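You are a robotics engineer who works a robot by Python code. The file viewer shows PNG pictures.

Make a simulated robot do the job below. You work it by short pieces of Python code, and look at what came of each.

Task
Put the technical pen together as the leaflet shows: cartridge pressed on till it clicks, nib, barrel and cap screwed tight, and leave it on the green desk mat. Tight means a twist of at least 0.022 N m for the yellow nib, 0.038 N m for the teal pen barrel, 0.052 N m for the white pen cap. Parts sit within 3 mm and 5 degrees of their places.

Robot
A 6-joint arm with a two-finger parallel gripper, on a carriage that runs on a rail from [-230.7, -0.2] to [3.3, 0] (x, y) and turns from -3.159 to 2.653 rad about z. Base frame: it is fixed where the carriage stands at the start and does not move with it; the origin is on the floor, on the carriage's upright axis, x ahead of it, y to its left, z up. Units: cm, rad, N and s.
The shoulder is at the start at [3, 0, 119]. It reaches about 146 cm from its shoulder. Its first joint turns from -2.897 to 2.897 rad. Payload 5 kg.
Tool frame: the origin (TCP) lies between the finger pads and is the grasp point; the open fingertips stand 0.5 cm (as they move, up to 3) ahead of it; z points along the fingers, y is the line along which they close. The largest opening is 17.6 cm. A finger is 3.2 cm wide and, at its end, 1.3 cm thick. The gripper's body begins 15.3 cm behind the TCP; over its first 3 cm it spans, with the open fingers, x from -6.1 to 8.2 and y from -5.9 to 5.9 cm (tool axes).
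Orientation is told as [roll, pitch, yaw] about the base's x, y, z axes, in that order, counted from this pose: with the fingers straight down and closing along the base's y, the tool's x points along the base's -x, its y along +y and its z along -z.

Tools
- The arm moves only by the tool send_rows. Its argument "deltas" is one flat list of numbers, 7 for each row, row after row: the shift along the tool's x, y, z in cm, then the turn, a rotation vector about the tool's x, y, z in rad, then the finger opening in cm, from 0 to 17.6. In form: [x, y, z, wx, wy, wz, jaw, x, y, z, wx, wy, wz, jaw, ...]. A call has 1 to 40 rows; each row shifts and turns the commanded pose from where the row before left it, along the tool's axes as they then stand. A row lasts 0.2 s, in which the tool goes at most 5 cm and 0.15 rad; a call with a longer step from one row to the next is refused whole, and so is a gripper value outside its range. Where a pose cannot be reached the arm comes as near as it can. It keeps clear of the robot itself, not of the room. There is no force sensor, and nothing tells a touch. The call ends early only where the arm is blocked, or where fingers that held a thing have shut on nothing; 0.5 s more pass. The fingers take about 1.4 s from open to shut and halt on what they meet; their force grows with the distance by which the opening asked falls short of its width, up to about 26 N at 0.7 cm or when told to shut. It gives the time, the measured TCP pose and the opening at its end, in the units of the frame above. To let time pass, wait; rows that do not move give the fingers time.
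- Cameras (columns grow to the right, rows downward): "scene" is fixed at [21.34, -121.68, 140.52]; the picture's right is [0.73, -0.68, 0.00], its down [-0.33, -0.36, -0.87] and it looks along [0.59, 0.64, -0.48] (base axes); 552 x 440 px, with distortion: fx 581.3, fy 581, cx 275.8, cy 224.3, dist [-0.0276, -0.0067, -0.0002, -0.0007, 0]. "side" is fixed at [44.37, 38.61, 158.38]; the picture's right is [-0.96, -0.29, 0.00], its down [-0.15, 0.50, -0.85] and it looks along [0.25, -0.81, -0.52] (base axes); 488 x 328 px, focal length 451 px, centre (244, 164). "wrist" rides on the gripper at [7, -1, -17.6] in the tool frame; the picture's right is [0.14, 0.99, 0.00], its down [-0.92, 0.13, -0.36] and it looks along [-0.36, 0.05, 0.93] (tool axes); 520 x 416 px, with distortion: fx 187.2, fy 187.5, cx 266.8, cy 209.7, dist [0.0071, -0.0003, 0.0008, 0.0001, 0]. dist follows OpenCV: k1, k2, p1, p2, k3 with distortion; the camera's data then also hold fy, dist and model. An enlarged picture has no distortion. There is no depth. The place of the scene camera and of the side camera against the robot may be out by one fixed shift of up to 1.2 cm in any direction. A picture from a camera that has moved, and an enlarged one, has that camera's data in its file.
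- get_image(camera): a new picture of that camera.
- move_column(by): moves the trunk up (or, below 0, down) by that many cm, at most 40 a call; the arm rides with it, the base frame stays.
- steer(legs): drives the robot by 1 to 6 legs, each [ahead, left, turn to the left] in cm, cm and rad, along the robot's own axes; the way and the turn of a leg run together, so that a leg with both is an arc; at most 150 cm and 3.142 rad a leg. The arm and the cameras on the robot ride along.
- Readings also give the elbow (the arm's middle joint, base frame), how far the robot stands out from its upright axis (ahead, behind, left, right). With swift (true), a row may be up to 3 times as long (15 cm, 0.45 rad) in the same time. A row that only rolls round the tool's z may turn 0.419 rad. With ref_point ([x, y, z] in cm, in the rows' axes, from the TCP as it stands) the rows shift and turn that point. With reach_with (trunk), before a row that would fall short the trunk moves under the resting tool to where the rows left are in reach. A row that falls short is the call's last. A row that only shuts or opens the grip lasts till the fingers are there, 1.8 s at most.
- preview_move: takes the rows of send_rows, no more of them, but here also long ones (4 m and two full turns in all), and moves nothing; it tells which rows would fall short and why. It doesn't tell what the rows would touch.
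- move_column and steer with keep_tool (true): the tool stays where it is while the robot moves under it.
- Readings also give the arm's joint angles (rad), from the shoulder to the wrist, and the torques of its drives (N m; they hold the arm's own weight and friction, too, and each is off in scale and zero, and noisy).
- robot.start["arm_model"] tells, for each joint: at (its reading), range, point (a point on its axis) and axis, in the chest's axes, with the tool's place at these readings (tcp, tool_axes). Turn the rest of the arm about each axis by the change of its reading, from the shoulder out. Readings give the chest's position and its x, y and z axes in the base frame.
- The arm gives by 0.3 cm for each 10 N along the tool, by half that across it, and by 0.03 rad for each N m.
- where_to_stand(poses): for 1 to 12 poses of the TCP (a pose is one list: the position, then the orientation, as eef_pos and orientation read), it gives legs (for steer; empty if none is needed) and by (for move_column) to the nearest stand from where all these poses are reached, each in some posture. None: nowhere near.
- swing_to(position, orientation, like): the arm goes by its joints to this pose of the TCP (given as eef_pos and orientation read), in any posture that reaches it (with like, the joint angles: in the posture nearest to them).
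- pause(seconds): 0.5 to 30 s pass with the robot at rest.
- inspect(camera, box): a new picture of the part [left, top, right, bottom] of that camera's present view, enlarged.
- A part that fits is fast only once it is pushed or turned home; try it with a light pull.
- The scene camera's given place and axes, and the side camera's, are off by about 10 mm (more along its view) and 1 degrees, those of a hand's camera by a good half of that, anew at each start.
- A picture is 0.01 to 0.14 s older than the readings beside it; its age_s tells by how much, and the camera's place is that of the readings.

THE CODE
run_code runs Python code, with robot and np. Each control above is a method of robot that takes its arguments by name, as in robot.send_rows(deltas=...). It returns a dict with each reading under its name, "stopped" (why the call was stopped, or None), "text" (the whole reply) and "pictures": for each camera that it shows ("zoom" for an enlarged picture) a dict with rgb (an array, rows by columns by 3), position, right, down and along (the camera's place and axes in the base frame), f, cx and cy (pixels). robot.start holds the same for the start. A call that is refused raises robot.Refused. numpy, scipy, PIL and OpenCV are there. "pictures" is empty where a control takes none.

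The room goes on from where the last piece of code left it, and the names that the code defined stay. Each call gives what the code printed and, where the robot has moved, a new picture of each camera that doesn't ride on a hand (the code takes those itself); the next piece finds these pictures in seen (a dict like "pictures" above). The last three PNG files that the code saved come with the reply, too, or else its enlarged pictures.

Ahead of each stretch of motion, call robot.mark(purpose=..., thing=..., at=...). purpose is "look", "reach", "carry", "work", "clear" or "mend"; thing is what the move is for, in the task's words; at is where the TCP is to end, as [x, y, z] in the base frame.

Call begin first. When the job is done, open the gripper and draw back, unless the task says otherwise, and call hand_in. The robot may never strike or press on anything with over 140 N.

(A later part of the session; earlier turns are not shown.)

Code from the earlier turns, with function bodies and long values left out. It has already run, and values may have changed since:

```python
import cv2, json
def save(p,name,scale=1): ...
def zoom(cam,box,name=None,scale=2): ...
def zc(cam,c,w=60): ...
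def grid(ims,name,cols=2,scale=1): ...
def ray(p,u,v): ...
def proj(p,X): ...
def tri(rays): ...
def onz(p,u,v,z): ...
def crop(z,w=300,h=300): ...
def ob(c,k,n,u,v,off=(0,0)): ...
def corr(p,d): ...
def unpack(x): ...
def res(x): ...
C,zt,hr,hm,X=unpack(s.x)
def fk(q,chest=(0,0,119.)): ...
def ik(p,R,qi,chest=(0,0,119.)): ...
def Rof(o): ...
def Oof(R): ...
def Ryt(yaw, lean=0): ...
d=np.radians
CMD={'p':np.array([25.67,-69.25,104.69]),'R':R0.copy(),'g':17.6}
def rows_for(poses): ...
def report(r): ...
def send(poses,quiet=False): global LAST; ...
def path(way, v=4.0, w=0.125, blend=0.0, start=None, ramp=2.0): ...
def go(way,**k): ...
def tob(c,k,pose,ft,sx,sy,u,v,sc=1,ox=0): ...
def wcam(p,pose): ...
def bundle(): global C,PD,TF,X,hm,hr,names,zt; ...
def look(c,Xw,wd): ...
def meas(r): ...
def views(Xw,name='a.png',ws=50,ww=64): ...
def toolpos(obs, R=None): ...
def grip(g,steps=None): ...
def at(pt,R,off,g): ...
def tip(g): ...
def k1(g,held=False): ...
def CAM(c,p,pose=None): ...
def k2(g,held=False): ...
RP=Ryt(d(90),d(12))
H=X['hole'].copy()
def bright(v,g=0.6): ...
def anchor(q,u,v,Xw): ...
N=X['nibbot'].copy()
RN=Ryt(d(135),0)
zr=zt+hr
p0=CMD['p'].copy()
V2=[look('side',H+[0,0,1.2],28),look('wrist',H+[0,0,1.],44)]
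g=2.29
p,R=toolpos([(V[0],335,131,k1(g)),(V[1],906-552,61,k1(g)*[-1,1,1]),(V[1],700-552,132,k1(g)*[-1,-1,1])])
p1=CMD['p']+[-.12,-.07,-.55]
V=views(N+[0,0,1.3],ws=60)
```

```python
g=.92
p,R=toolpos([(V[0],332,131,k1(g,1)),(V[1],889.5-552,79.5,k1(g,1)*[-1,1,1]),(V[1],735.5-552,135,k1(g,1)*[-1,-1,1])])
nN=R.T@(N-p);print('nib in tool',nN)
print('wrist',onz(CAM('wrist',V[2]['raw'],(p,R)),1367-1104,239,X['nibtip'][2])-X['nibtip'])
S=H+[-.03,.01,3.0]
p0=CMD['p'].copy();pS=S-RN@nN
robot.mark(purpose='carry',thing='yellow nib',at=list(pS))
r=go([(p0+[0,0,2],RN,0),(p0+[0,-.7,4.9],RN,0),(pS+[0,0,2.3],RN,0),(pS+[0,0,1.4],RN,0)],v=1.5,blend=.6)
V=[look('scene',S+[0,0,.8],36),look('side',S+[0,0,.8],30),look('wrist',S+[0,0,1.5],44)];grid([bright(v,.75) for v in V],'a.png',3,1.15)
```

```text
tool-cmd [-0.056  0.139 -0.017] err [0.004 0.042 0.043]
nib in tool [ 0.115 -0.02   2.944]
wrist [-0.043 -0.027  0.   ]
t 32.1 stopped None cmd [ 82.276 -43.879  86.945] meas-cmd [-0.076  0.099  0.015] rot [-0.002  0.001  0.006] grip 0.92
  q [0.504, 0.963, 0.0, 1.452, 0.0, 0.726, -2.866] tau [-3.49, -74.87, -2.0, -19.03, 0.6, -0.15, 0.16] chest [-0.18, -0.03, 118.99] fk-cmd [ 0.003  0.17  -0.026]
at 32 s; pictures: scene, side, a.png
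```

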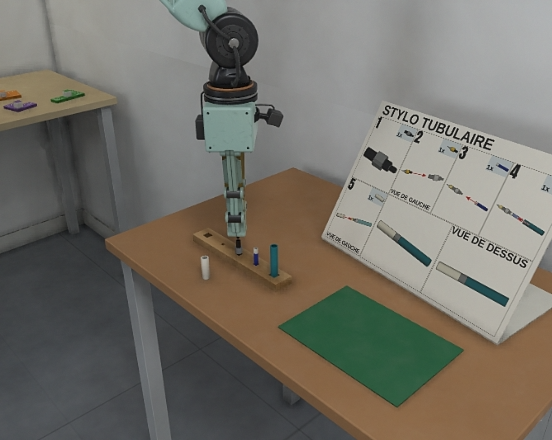

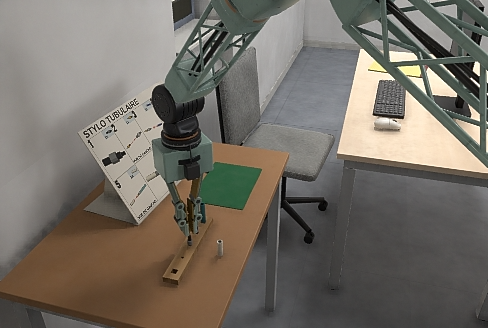

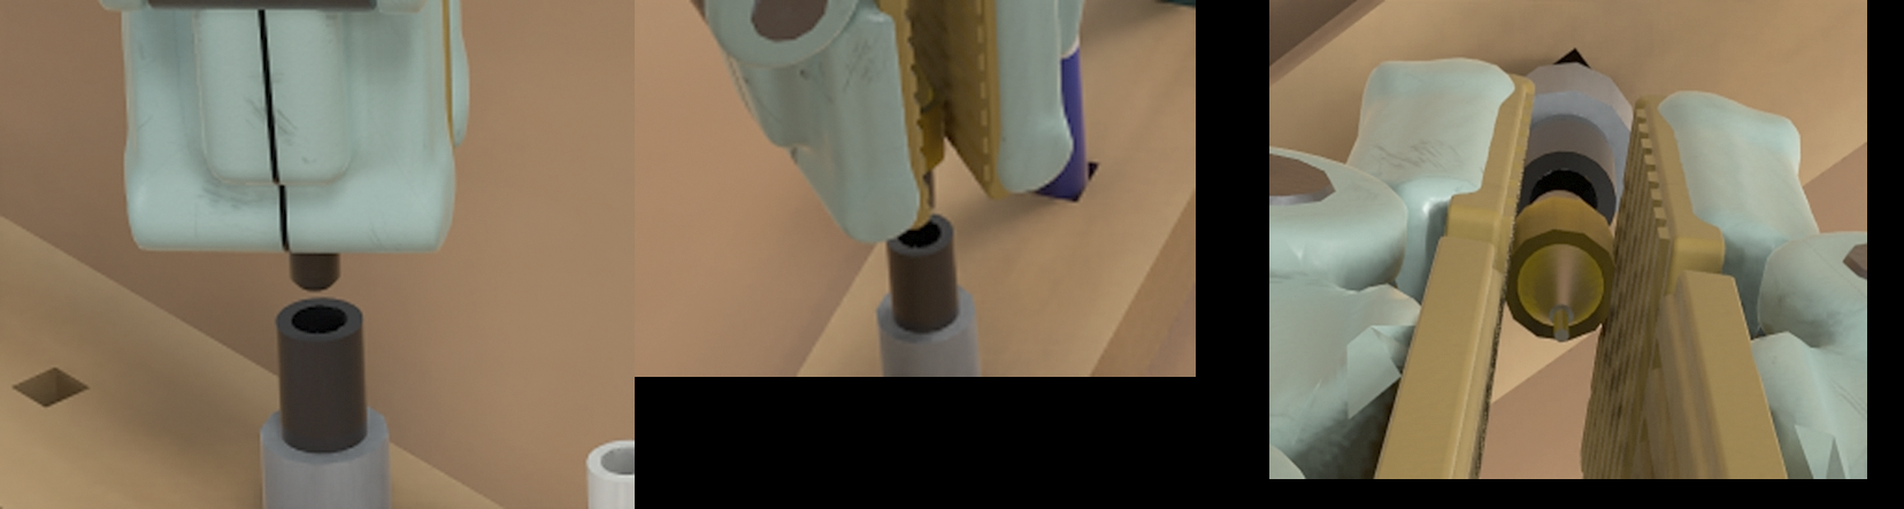

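```python
def v3(Xw,name='a.png',ws=36,wd=30,ww=44,dz=.7):
    V=[look('scene',Xw,ws),look('side',Xw,wd),look('wrist',np.array(Xw)+[0,0,dz],ww)];grid([bright(v,.75) for v in V],name,3,1);return V
V0=v3(S+[0,0,0],'b.png',ws=50,wd=50)
r=go([(pS+[0.01,-.01,.12],RN,0)],v=.5)
V=v3(S+[0,0,0],ws=50,wd=50)
```

```text
t 33.3 stopped None cmd [ 82.286 -43.889  85.665] meas-cmd [-0.176  0.139  0.085] rot [-0.001 -0.001  0.006] grip 0.92
  q [0.506, 0.976, 0.0, 1.454, 0.0, 0.709, -2.868] tau [-3.86, -72.12, -0.72, -16.98, 0.52, -0.09, -0.06] chest [-0.18, -0.03, 119.0] fk-cmd [-0.086  0.016  0.019]
at 33 s; pictures: scene, side, b.png, a.png
```

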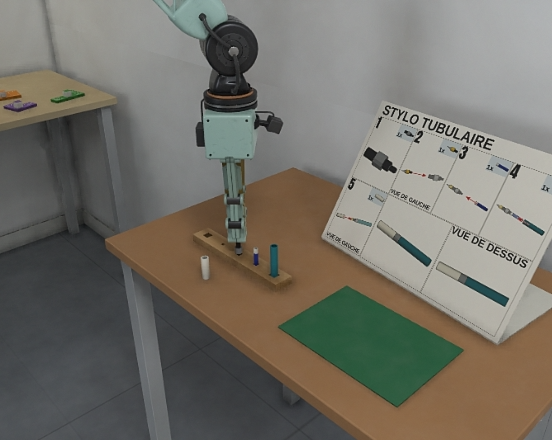

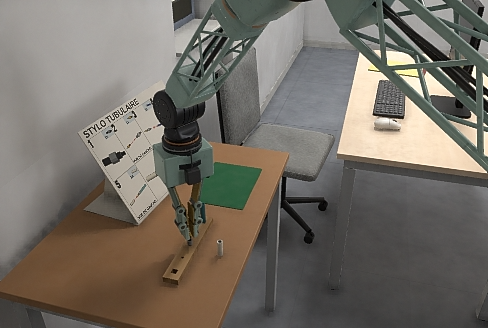

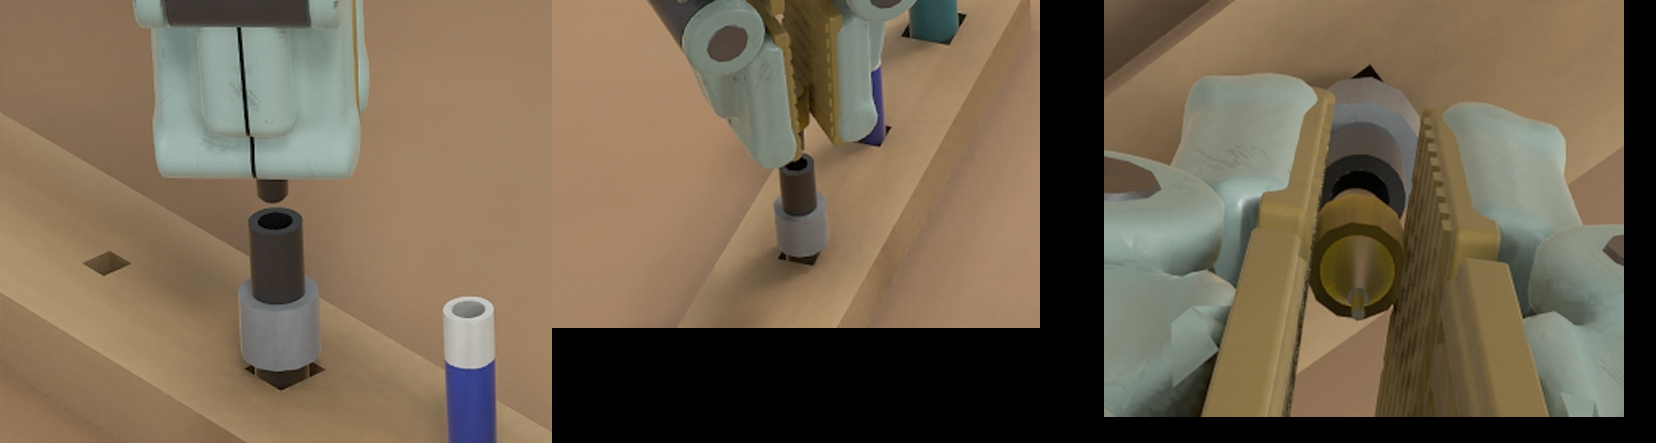

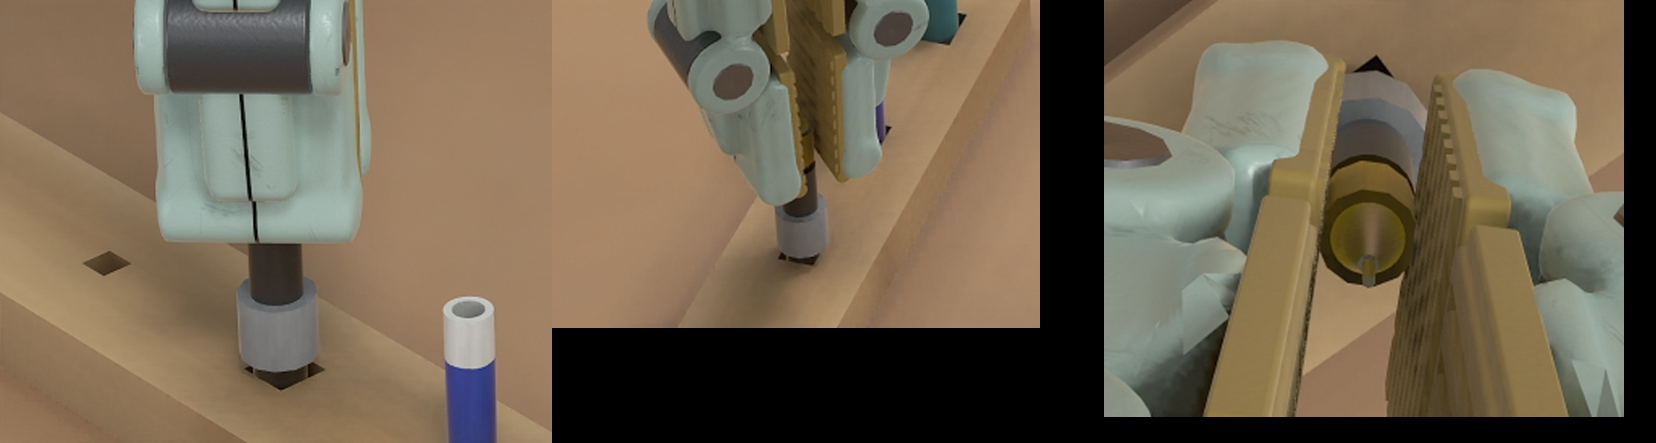

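```python
def screw(c,off,y0,y1,z0,z1,g,step=0.25):
    n=int(np.ceil(abs(d(y1-y0))/step));out=[]
    for i in range(1,n+1):
        f=i/n;out.append(at(np.array(c)+[0,0,z0+(z1-z0)*f],Ryt(d(y0+(y1-y0)*f),0),off,g))
    return out
def tryrows(poses):
    try: return robot.preview_move(deltas=[float(v) for row in rows_for(poses) for v in row])['text']
    except robot.Refused as e: return str(e)
cN=CMD['p']+RN@nN;cN[2]=S[2];print(cN)
robot.mark(purpose='work',thing='yellow nib',at=list(pS))
r=send(screw(cN,nN,135,52,.05,-.08,0,.14))
V=v3(S+[0,0,-.6],ws=32,wd=32,dz=1.3)
```

```text
[ 82.381 -43.957  82.601]
t 35.9 stopped None cmd [ 82.437 -43.854  85.465] meas-cmd [0.113 0.114 0.265] rot [-0.002 -0.004 -0.002] grip 0.92
  q [0.504, 0.977, 0.0, 1.449, 0.0, 0.712, -1.412] tau [-3.65, -69.33, -1.49, -16.38, 0.31, -0.42, -0.16] chest [-0.2, -0.02, 119.0] fk-cmd [0.019 0.044 0.3  ]
at 36 s; pictures: scene, side, a.png
```

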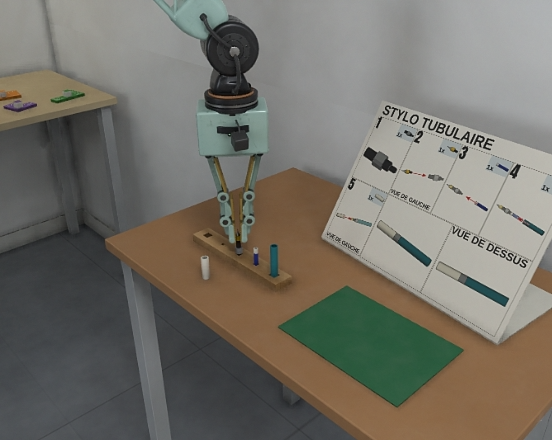

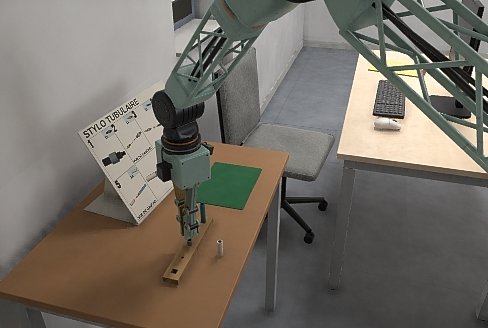

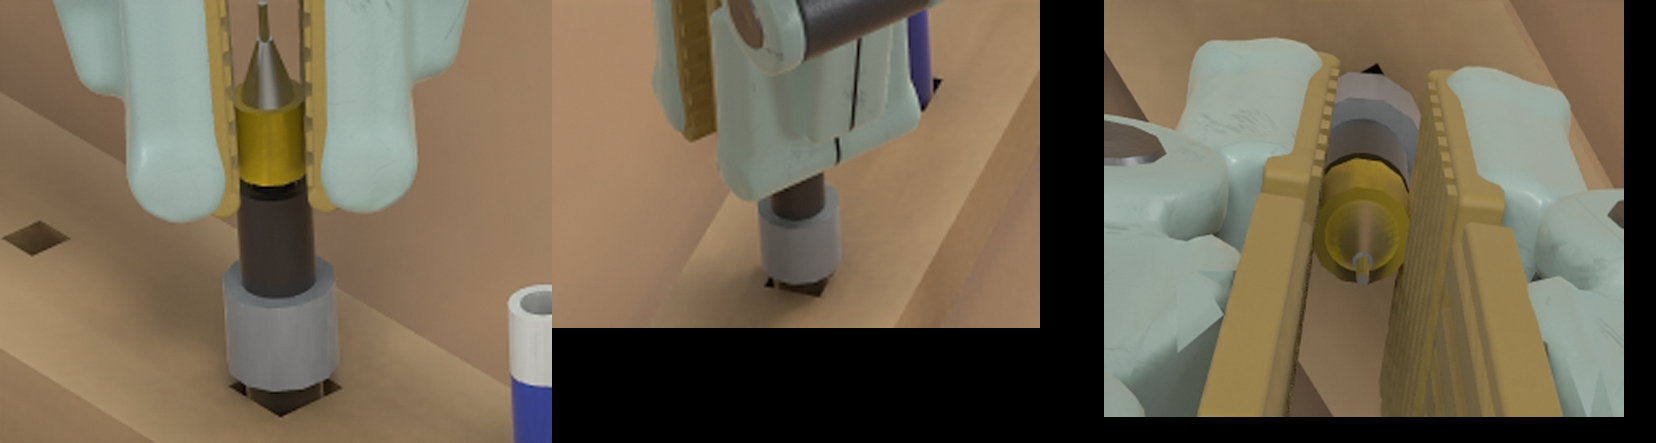

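```python
def rect(q,c,half=1.0,n=500,yaw=0):
    # top view of the plane z=c[2]; right = base -y, up = base +x (turned by yaw)
    s=(np.arange(n)+.5)/n*2*half-half;U,Vv=np.meshgrid(s,s)
    ex=np.array([np.cos(yaw),np.sin(yaw),0]);ey=np.array([-np.sin(yaw),np.cos(yaw),0])
    Pw=np.array(c)+(-Vv)[...,None]*ex+(-U)[...,None]*ey
    uv=proj(q,Pw).astype(np.float32)-.5
    return cv2.remap(bright(q,.6).astype(np.uint8),uv[...,0],uv[...,1],cv2.INTER_CUBIC)
ct=S-[0,0,1.4]
grid([rect(V0[2],ct),rect(V[2],ct),rect(V0[2],ct-[0,0,1.2]),rect(V[2],ct-[0,0,1.2]),rect(V0[0],ct),rect(V[0],ct),rect(V0[0],ct-[0,0,1.2]),rect(V[0],ct-[0,0,1.2])],'a.png',4,.9)
V1=V
```

```text
at 36 s; pictures: a.png
```

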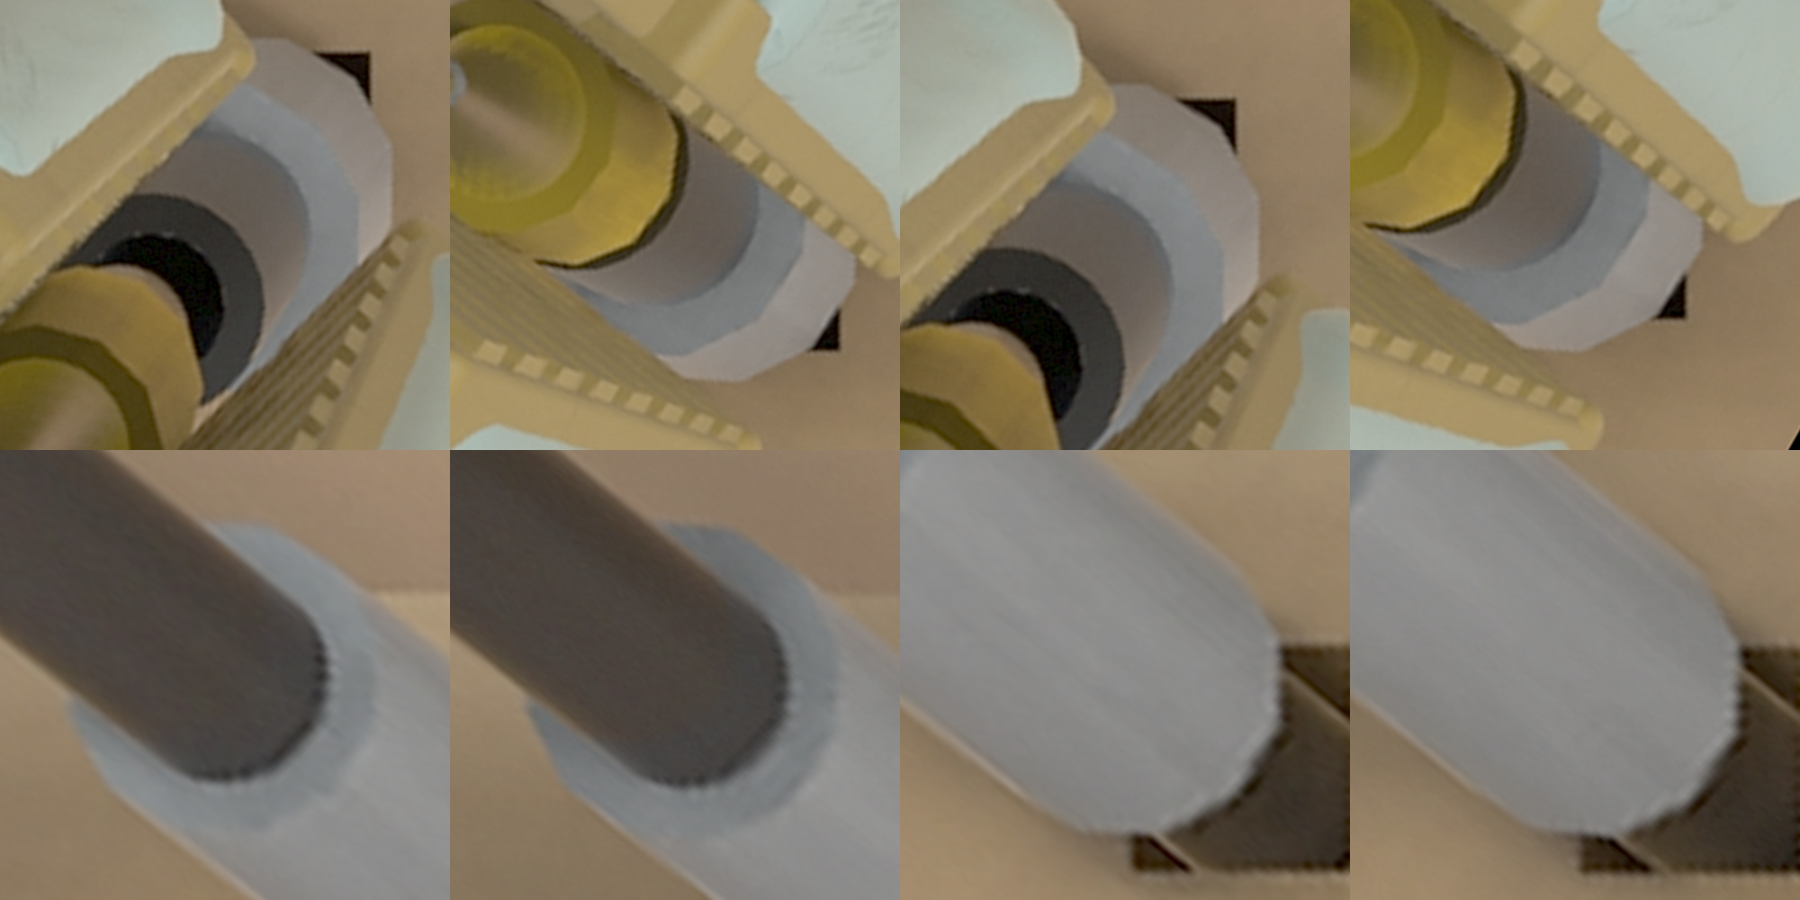

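```python
def lookavg(c,Xw,wd,n=6):
    vs=[look(c,Xw,wd) for _ in range(n)];q=vs[0];q['rgb']=np.mean([v['rgb'].astype(float) for v in vs],0);return q
def unwrap(q,c,rad,z0,z1,n=100):
    a0=np.arctan2(*(np.array(q['position'])-c)[[1,0]]);th=a0+d(np.arange(-75,75,.5));zz=np.linspace(z1,z0,n)
    T,ZZ=np.meshgrid(th,zz);Pw=np.stack([c[0]+rad*np.cos(T),c[1]+rad*np.sin(T),ZZ],-1)
    uv=proj(q,Pw).astype(np.float32)-.5
    im=cv2.remap(q['rgb'].astype(np.float32).mean(2),uv[...,0],uv[...,1],cv2.INTER_LINEAR)
    return im/cv2.GaussianBlur(im,(0,0),8)-1
def showun(u,k=3000): return np.repeat(np.clip(128+k*u,0,255)[...,None],3,2)
A1=lookavg('scene',S+[0,0,-.6],28)
r=send(screw(cN,nN,52,-121,-.08,-.14,0,.25))
A2=lookavg('scene',S+[0,0,-.6],28)
V=v3(S+[0,0,-.6],ws=32,wd=32,dz=1.3)
grid([bright(A1),bright(A2),rect(V[2],ct-[0,0,1.2],n=440)],'b.png',3)
grid([showun(unwrap(A,cN,.71,zr+.5,zr+1.5)) for A in(A1,A2)],'c.png',1,2.5)
```

```text
t 38.9 stopped None cmd [ 82.339 -44.066  85.405] meas-cmd [0.011 0.066 0.205] rot [ 0.005 -0.004  0.001] grip 0.92
  q [0.51, 0.981, 0.0, 1.443, 0.009, 0.717, 1.593] tau [-4.5, -68.98, -2.26, -16.29, 0.66, -0.06, 0.28] chest [-0.19, -0.03, 118.99] fk-cmd [ 0.036 -0.09   0.193]
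at 39 s; pictures: scene, side, a.png, b.png, c.png
```

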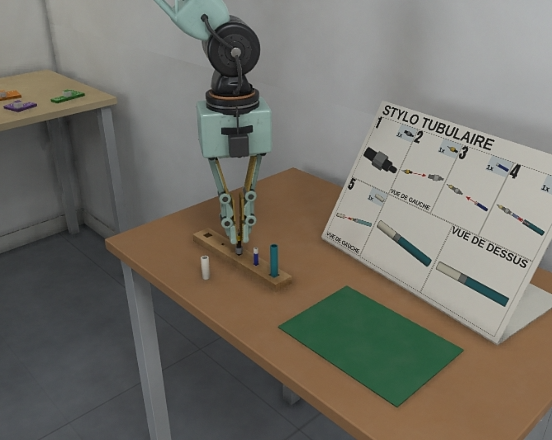

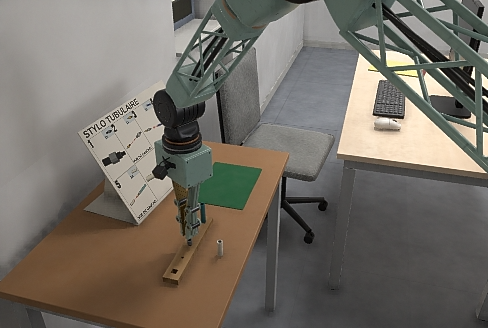

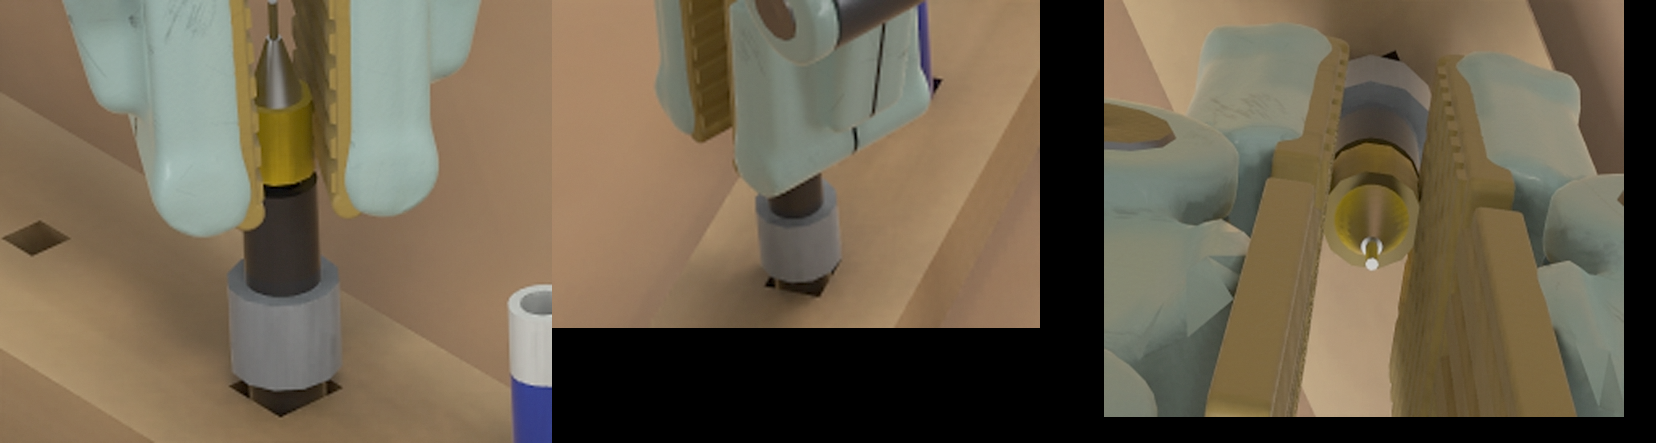

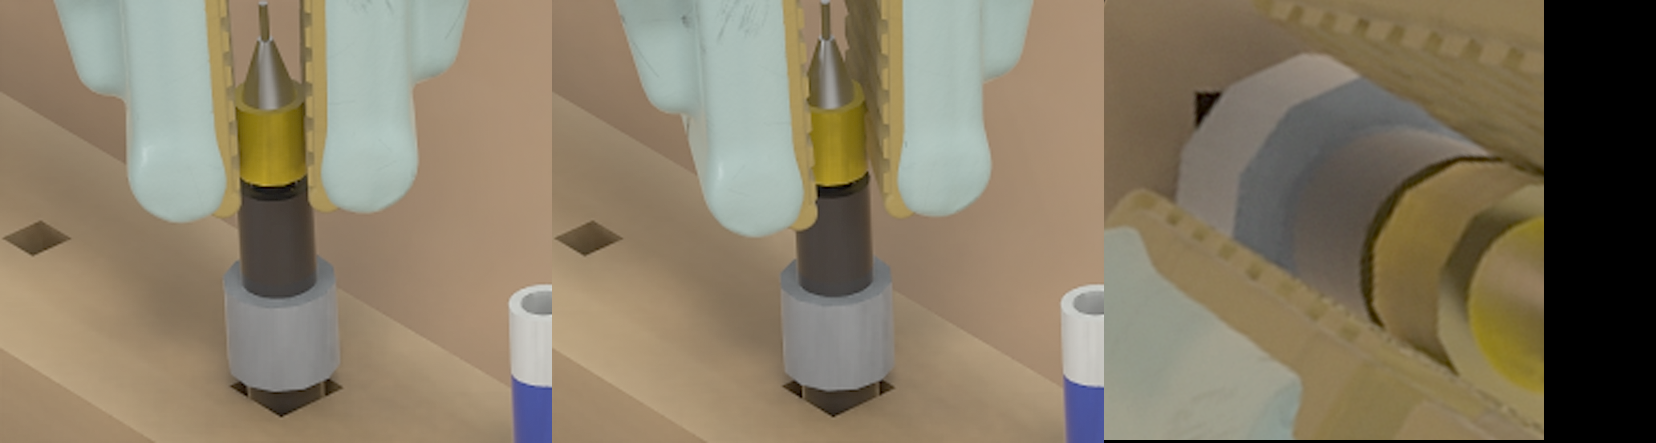

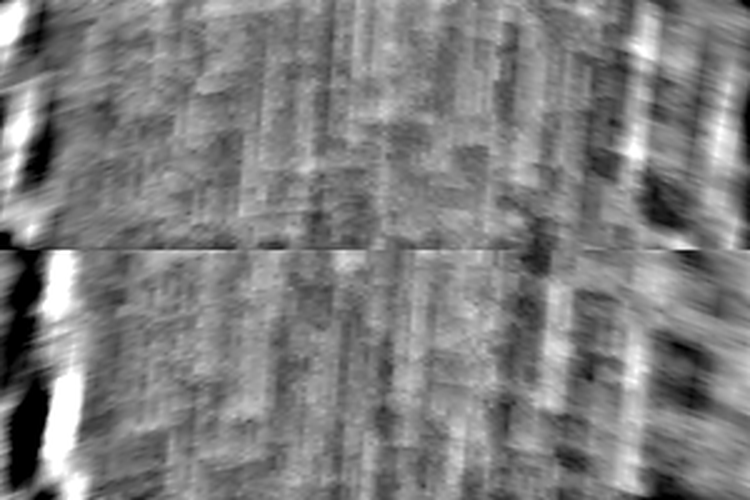

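```python
def sub(v,l,t,r_,b,s,g=.5): return cv2.resize(bright(v,g)[t:b,l:r_].astype(np.uint8),None,fx=s,fy=s,interpolation=cv2.INTER_CUBIC)
grid([sub(A1,222,150,322,230,7),sub(A2,232,150,332,230,7),sub(V1[2],195,55,335,195,5,.7),sub(V[2],205,40,345,180,5,.7)],'a.png',2)
print(A1['f'],(S-A1['position'])@A1['along']/A1['f'])
for A,u in((A1,275),(A2,283)): print(np.round(A['rgb'][178:208,u-8:u+8].mean((1,2))).astype(int))
```

```text
9013.4 0.012277352976172341
[76 76 77 79 79 77 76 55 24  2  2  9  7  6  6  7  7  8  8  9  8  7 11 20 26 26 25 25 25 25]
[79 79 78 82 88 78 60 35 15  2  2  6  6  7  7  8  8  8 10 13 19 25 28 27 27 27 27 27 27 27]
at 39 s; pictures: a.png
```

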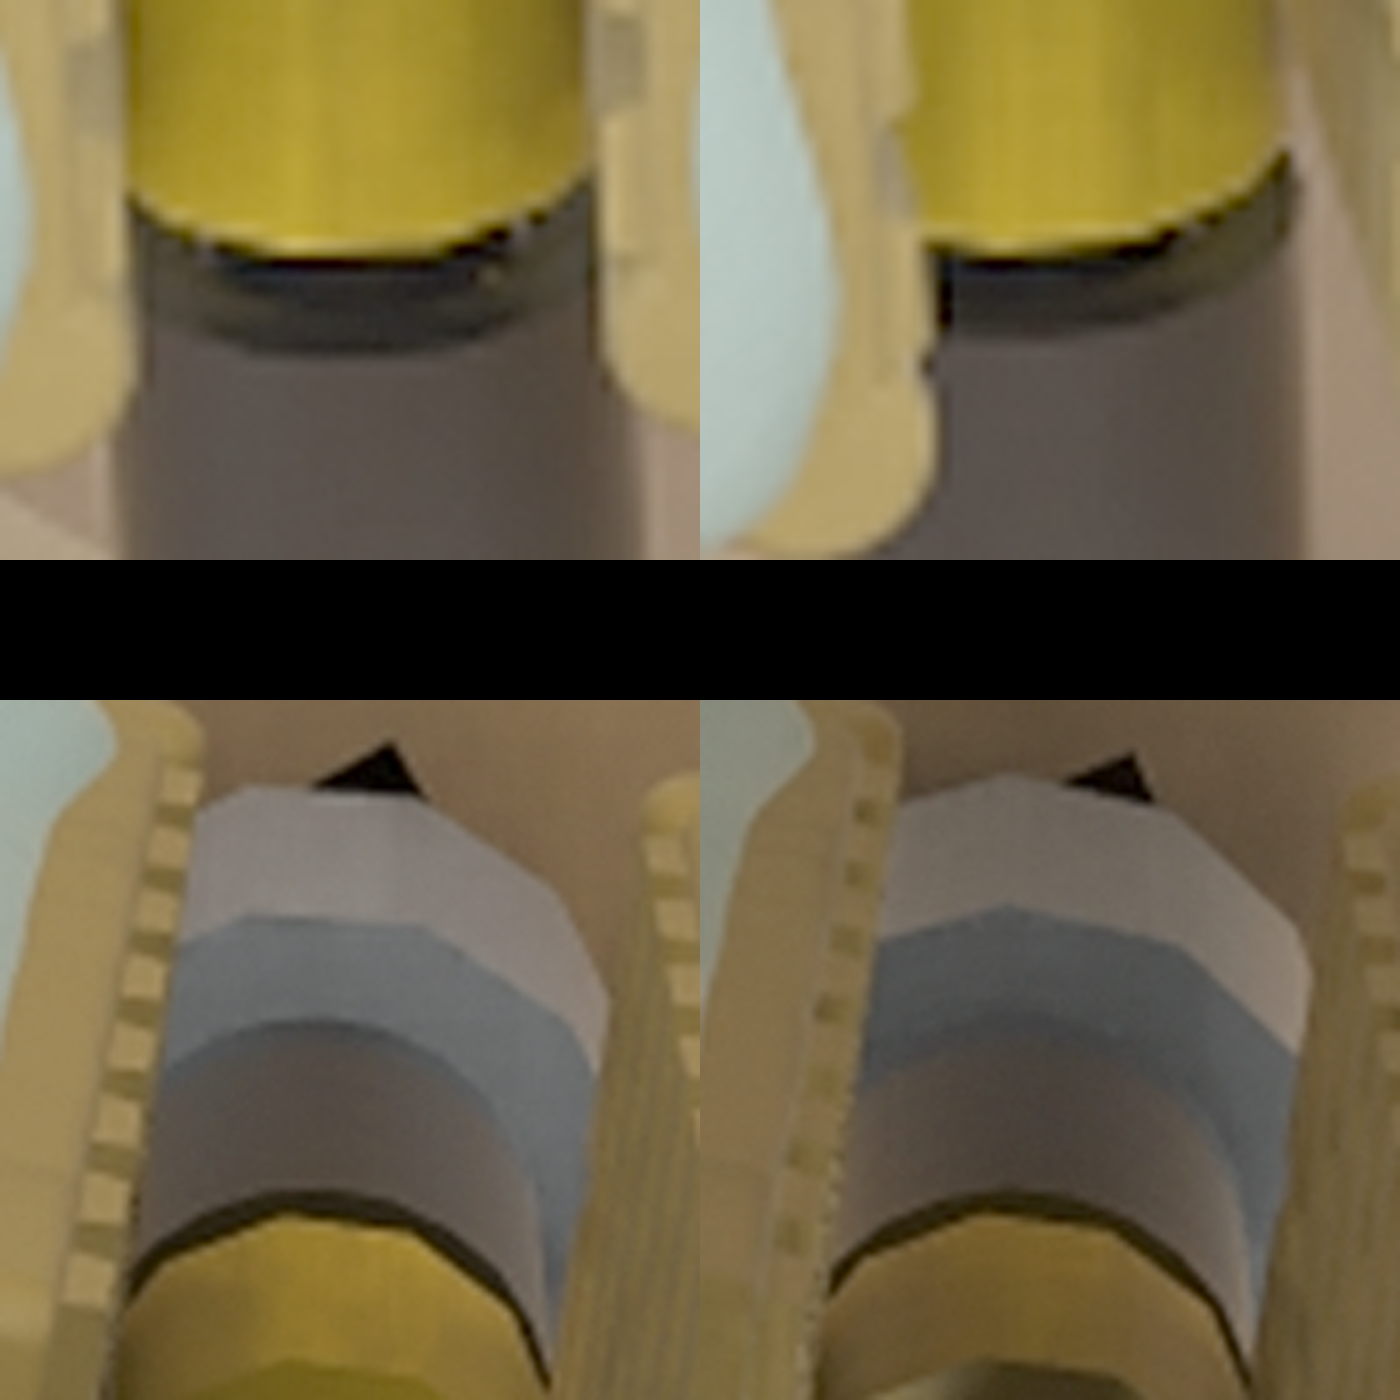

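```python
ps=screw(cN,nN,-121,-196,-.14,-.15,0,.27)
r=send(ps)
Va=v3(S+[0,0,-.6],'b.png',ws=32,wd=32,dz=1.3)
grid([sub(V[2],205,40,345,180,4,.7),sub(Va[2],195,45,335,185,4,.7),rect(Va[2],ct-[0,0,1.2],n=560)],'a.png',3)
```

```text
t 40.3 stopped None cmd [ 82.265 -43.944  85.395] meas-cmd [-0.055 -0.006  0.185] rot [ 0.005 -0.003  0.002] grip 0.92
  q [0.508, 0.979, 0.0, 1.447, 0.007, 0.717, 2.908] tau [-3.28, -69.46, -0.93, -14.98, 0.65, 0.17, 0.04] chest [-0.2, -0.03, 119.0] fk-cmd [0.005 0.001 0.257]
at 40 s; pictures: scene, side, b.png, a.png
```

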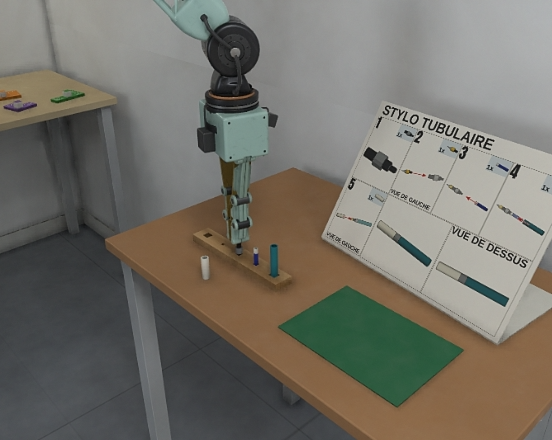

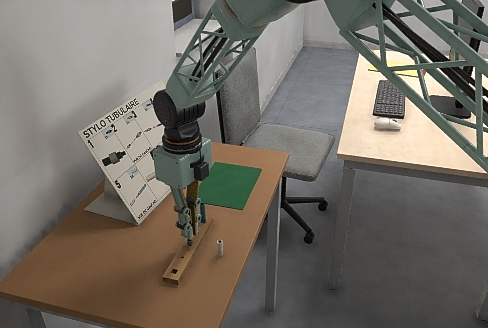

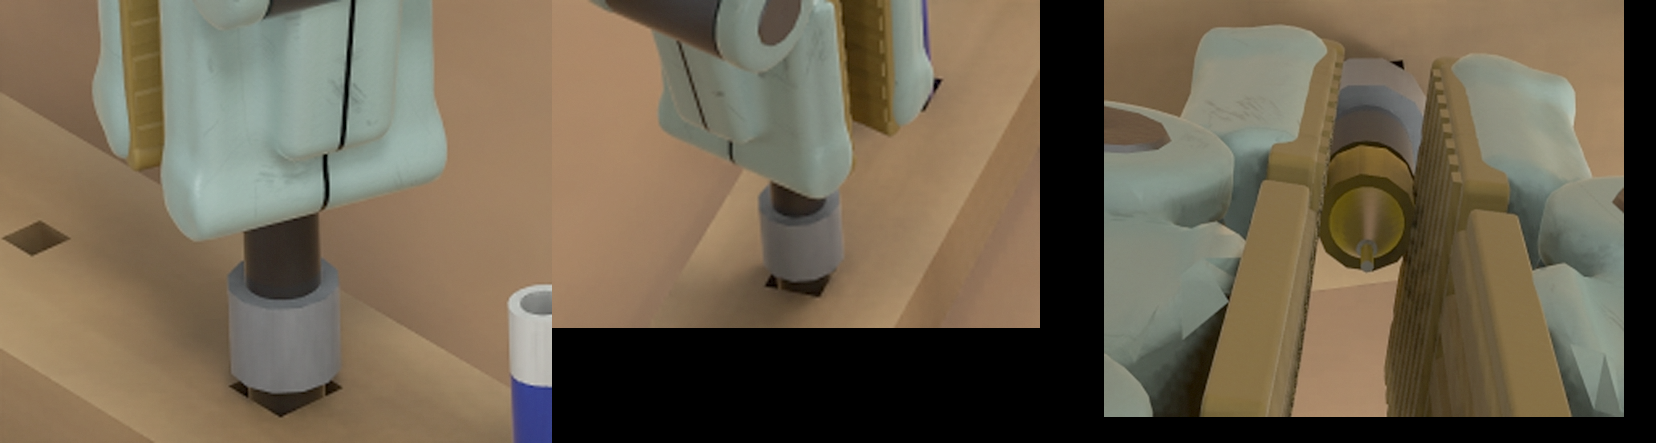

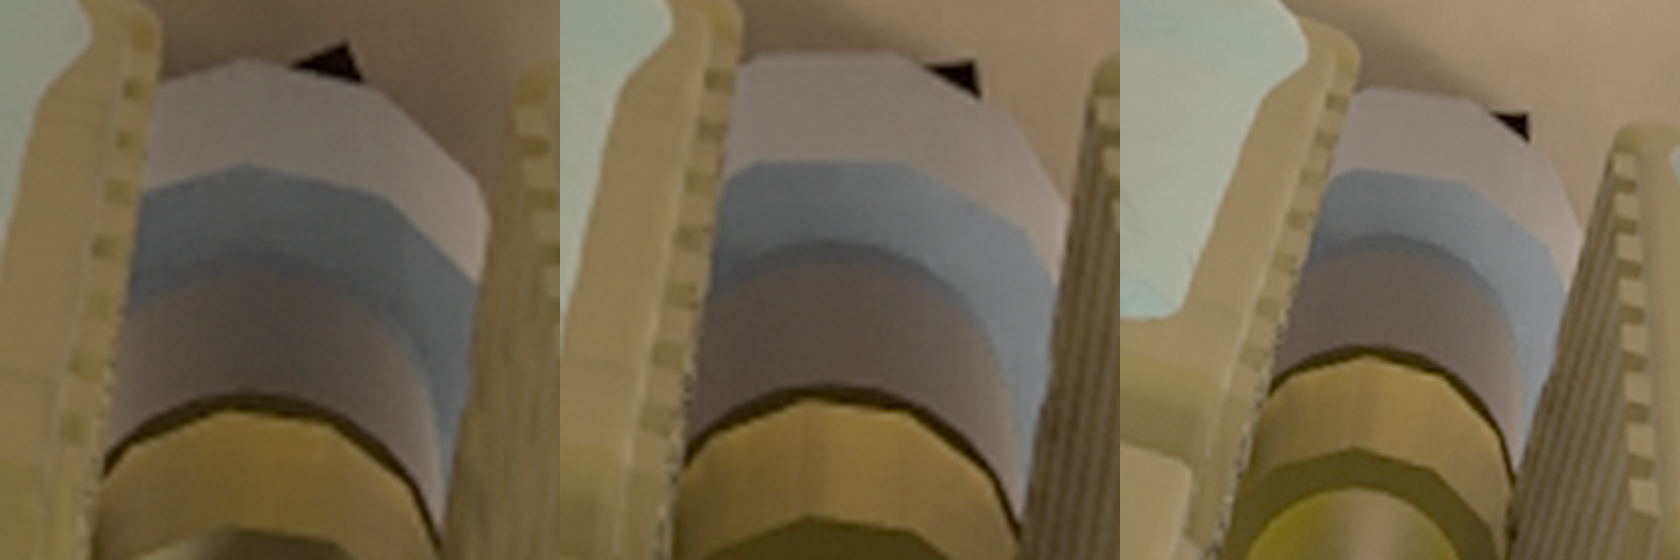

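```python
def rewind(pc,y0,y1,g):
    n=int(np.ceil(abs(d(y1-y0))/.41))
    return [(np.array(pc,float),Ryt(d(y0),0),g)]+[(np.array(pc,float),Ryt(d(y0+(y1-y0)*i/n),0),g) for i in range(1,n+1)]
pc=np.array([82.40,-43.97,85.62])
robot.mark(purpose='work',thing='yellow nib',at=list(pc))
r=send([(CMD['p']+[0,0,.2],CMD['R'],0)]+[(CMD['p']+[0,0,.2],CMD['R'],2.2)]+rewind(pc,-196,134,2.2)[1:])
V=v3(S+[0,0,0],ws=32,wd=28,dz=.7)
```

```text
t 45.3 stopped None cmd [ 82.4  -43.97  85.62] meas-cmd [-0.11 -0.04 -0.08] rot [-0.002  0.001  0.007] grip 2.2
  q [0.506, 0.979, 0.0, 1.45, 0.0, 0.71, -2.852] tau [-3.58, -73.15, -0.99, -17.29, 0.56, -0.21, 0.17] chest [-0.18, -0.03, 118.99] fk-cmd [-0.086  0.034 -0.081]
at 45 s; pictures: scene, side, a.png
```

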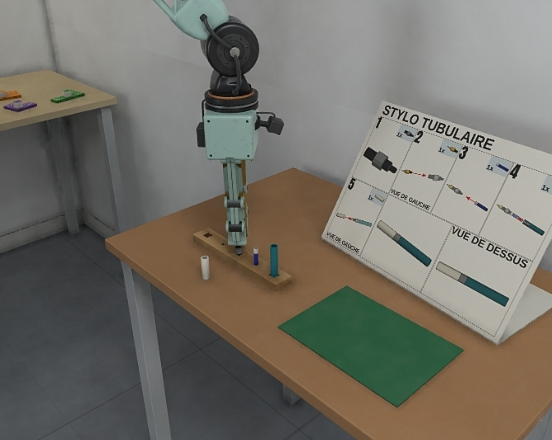

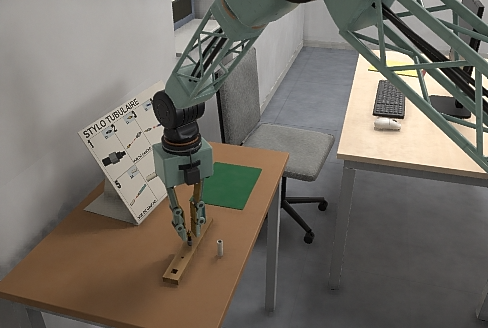

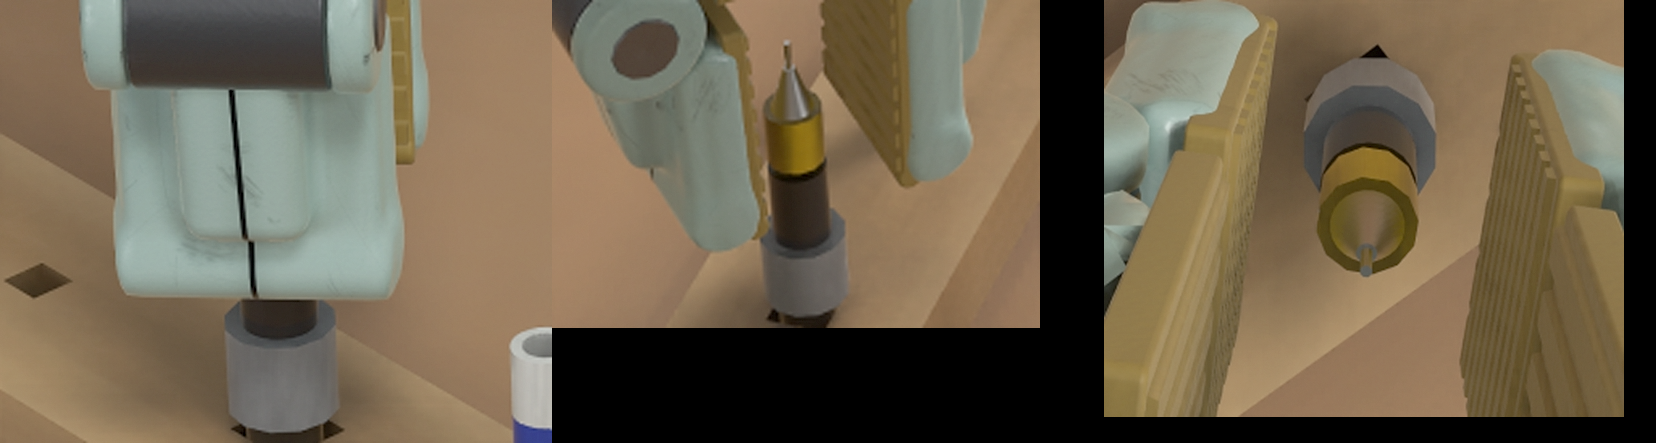

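```python
g=2.2
p,R=toolpos([(V[0],379,17,k1(g)),(V[1],645-552,48,k1(g)*[-1,-1,1])])
qw=anchor(V[2],1378-1104,44,H+[.505,-.505,0])
print(tri([ray(qw,1366-1104,270.5),ray(V[1],787-552,43)])[0]-S)
B1=lookavg('side',S,20);print((S-B1['position'])@B1['along']/B1['f']);print(np.round(B1['rgb'][168:200,240:250].mean((1,2))).astype(int))
grid([bright(B1,.5)],'a.png',1,2)
print(proj(B1,S+[0,0,.1])-proj(B1,S),proj(A1,S+[0,0,.1])-proj(A1,S))
```

```text
tool-cmd [-0.064 -0.062 -0.091] err [0.068 0.068]
shift [ 0.04   0.022 -0.004]
[ 0.    -0.009  2.459]
0.01606938100999884
[64 65 69 71 61 46 29 16 10  5  2  4  6  8 12 15 18 20 20 20 19 19 19 19 19 19 19 19 19 19 19 19]
[-0.403 -4.829] [-0.319 -7.038]
at 45 s; pictures: a.png
```

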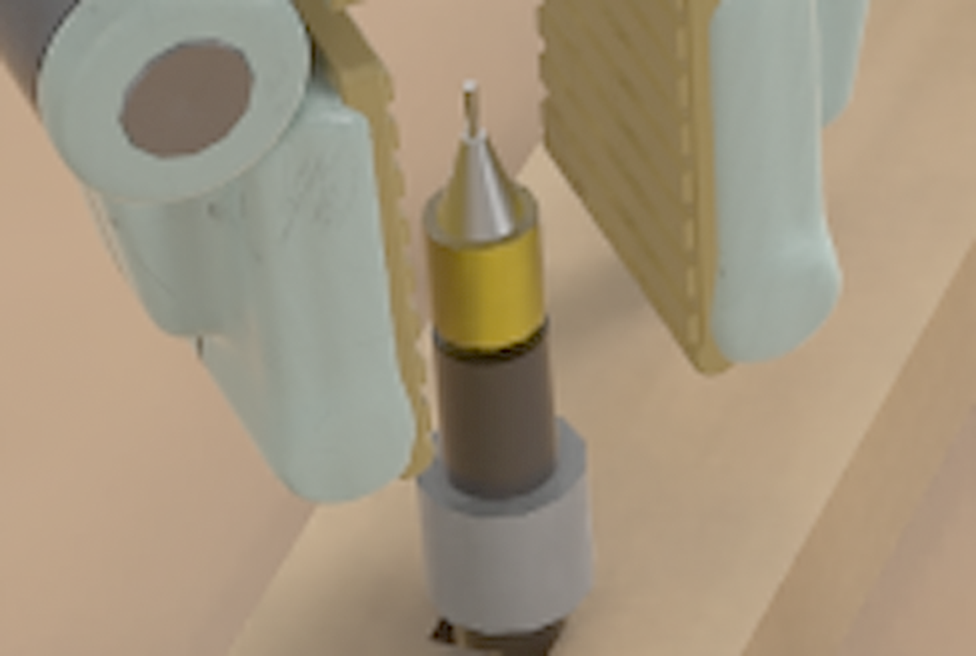

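```python
def gapN(A):
    im=A['rgb'];ye=(im[...,0]-im[...,2]>60)&(im[...,1]>0.72*im[...,0])&(im[...,2]<20)
    return ye
O3=np.zeros(3)
c2=np.array([82.41,-43.97,0])
r=send([(CMD['p'],CMD['R'],0)]+screw(c2,O3,134,110,85.6,85.36,0,.2)+screw(c2,O3,110,-128,85.36,85.28,0,.3))
A3=lookavg('scene',S+[0,0,-.6],28)
V=v3(S+[0,0,-.6],ws=32,wd=32,dz=1.3)
print(np.round(A3['rgb'][178:208,272:288].mean((1,2))).astype(int))
grid([sub(A3,228,150,328,230,6),rect(V[2],ct-[0,0,1.2],n=480)],'b.png',2)
```

```text
t 49.8 stopped None cmd [ 82.41 -43.97  85.28] meas-cmd [-0.11  0.06  0.19] rot [-0.005 -0.005 -0.006] grip 0.93
  q [0.506, 0.979, 0.0, 1.449, 0.0, 0.709, 1.733] tau [-3.84, -67.02, -0.56, -14.44, 0.43, 0.06, 0.15] chest [-0.2, -0.02, 119.0] fk-cmd [-0.01  -0.01   0.304]
[71 71 72 72 73 73 73 74 73 74 80 77 66 48 25  9  3  7 10 10 14 18 23 24 25 25 25 25 25 25]
at 50 s; pictures: scene, side, a.png, b.png
```

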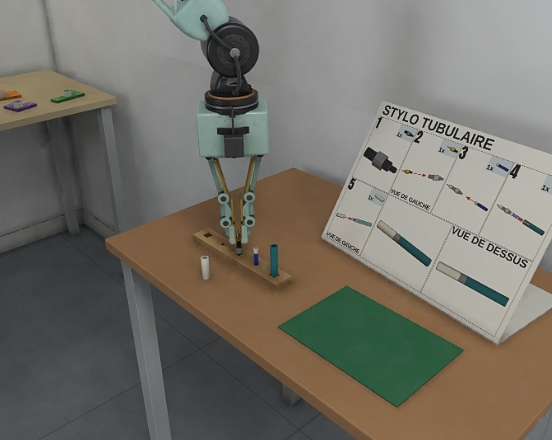

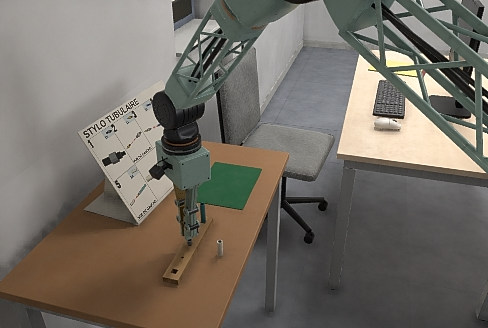

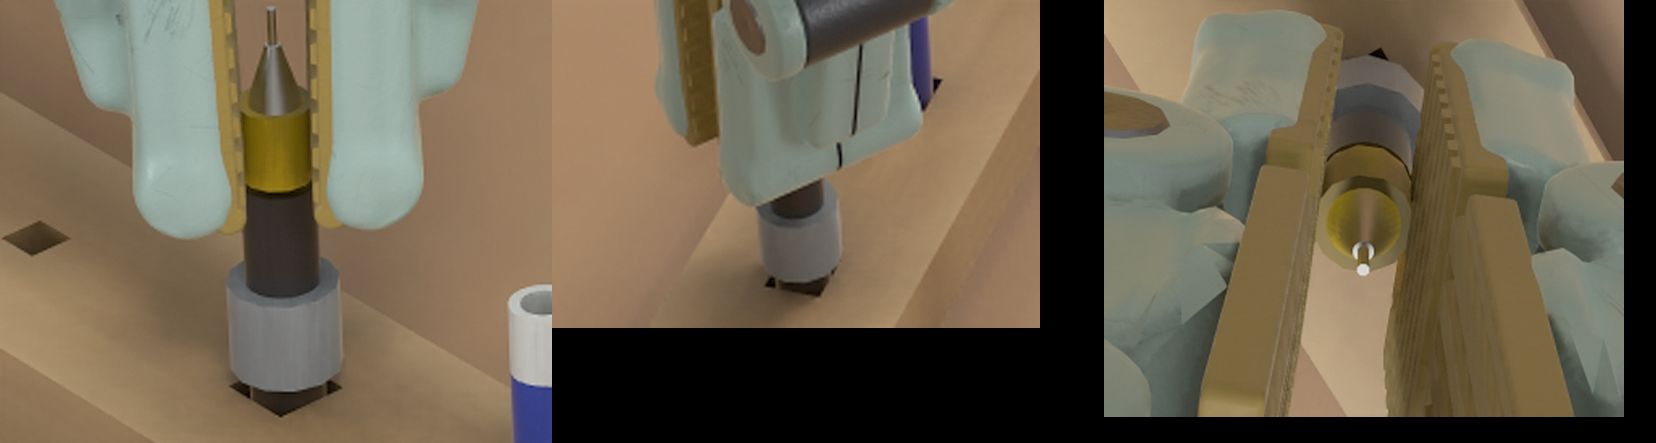

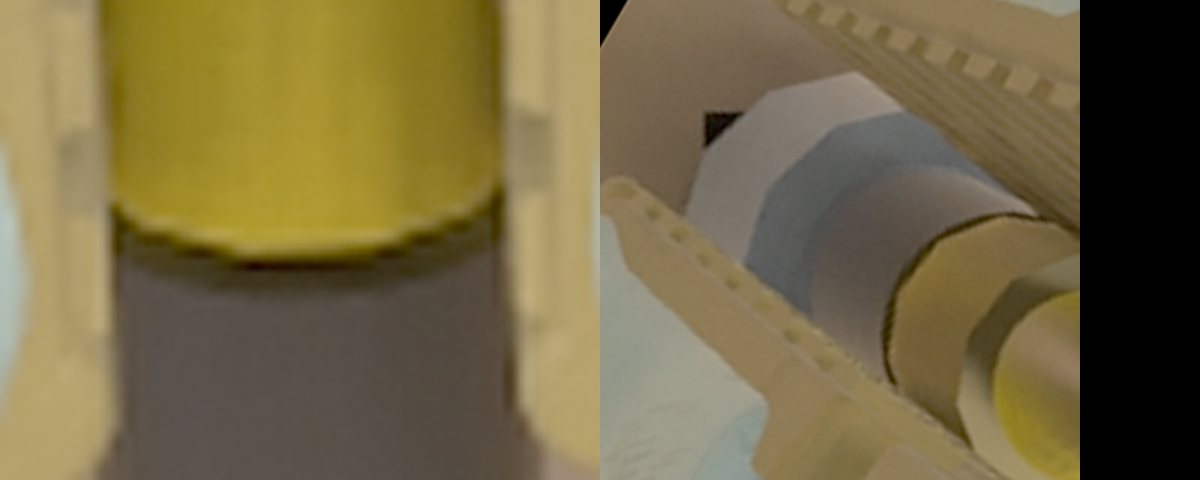

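```python
r=send(screw(c2,O3,-128,-198,85.28,85.28,0,.31)+[(c2+[0,0,85.5],Ryt(d(-198),0),0)]+rewind(c2+[0,0,85.58],-198,140,2.0))
r=send([(CMD['p'],CMD['R'],0)]+screw(c2,O3,140,110,85.55,85.32,0,.27)+screw(c2,O3,110,-128,85.32,85.24,0,.35))
A4=lookavg('scene',S+[0,0,-.6],28)
V=v3(S+[0,0,-.6],ws=32,wd=32,dz=1.3)
print(np.round(A4['rgb'][178:208,272:288].mean((1,2))).astype(int))
grid([sub(A4,228,150,328,230,6),rect(V[2],ct-[0,0,1.2],n=480)],'b.png',2)
```

```text
t 55.5 stopped None cmd [ 82.41 -43.97  85.58] meas-cmd [-0.1   0.05 -0.06] rot [-0.002  0.003  0.002] grip 1.99
  q [0.504, 0.981, 0.0, 1.443, -0.002, 0.719, -2.95] tau [-4.87, -75.21, -2.7, -16.74, 0.57, -0.17, 0.18] chest [-0.19, -0.03, 119.0] fk-cmd [0.053 0.109 0.028]
t 59.5 stopped None cmd [ 82.41 -43.97  85.24] meas-cmd [0.05 0.05 0.2 ] rot [ 0.001 -0.006 -0.003] grip 0.92
  q [0.506, 0.983, 0.0, 1.445, 0.003, 0.71, 1.73] tau [-5.39, -66.08, -2.05, -15.12, 0.41, -0.07, 0.25] chest [-0.23, -0.02, 119.0] fk-cmd [0.106 0.    0.118]
[69 70 70 71 71 72 72 73 73 73 73 73 76 75 71 62 44 27 18 22 23 24 24 24 24 24 24 25 25 25]
at 60 s; pictures: scene, side, a.png, b.png
```

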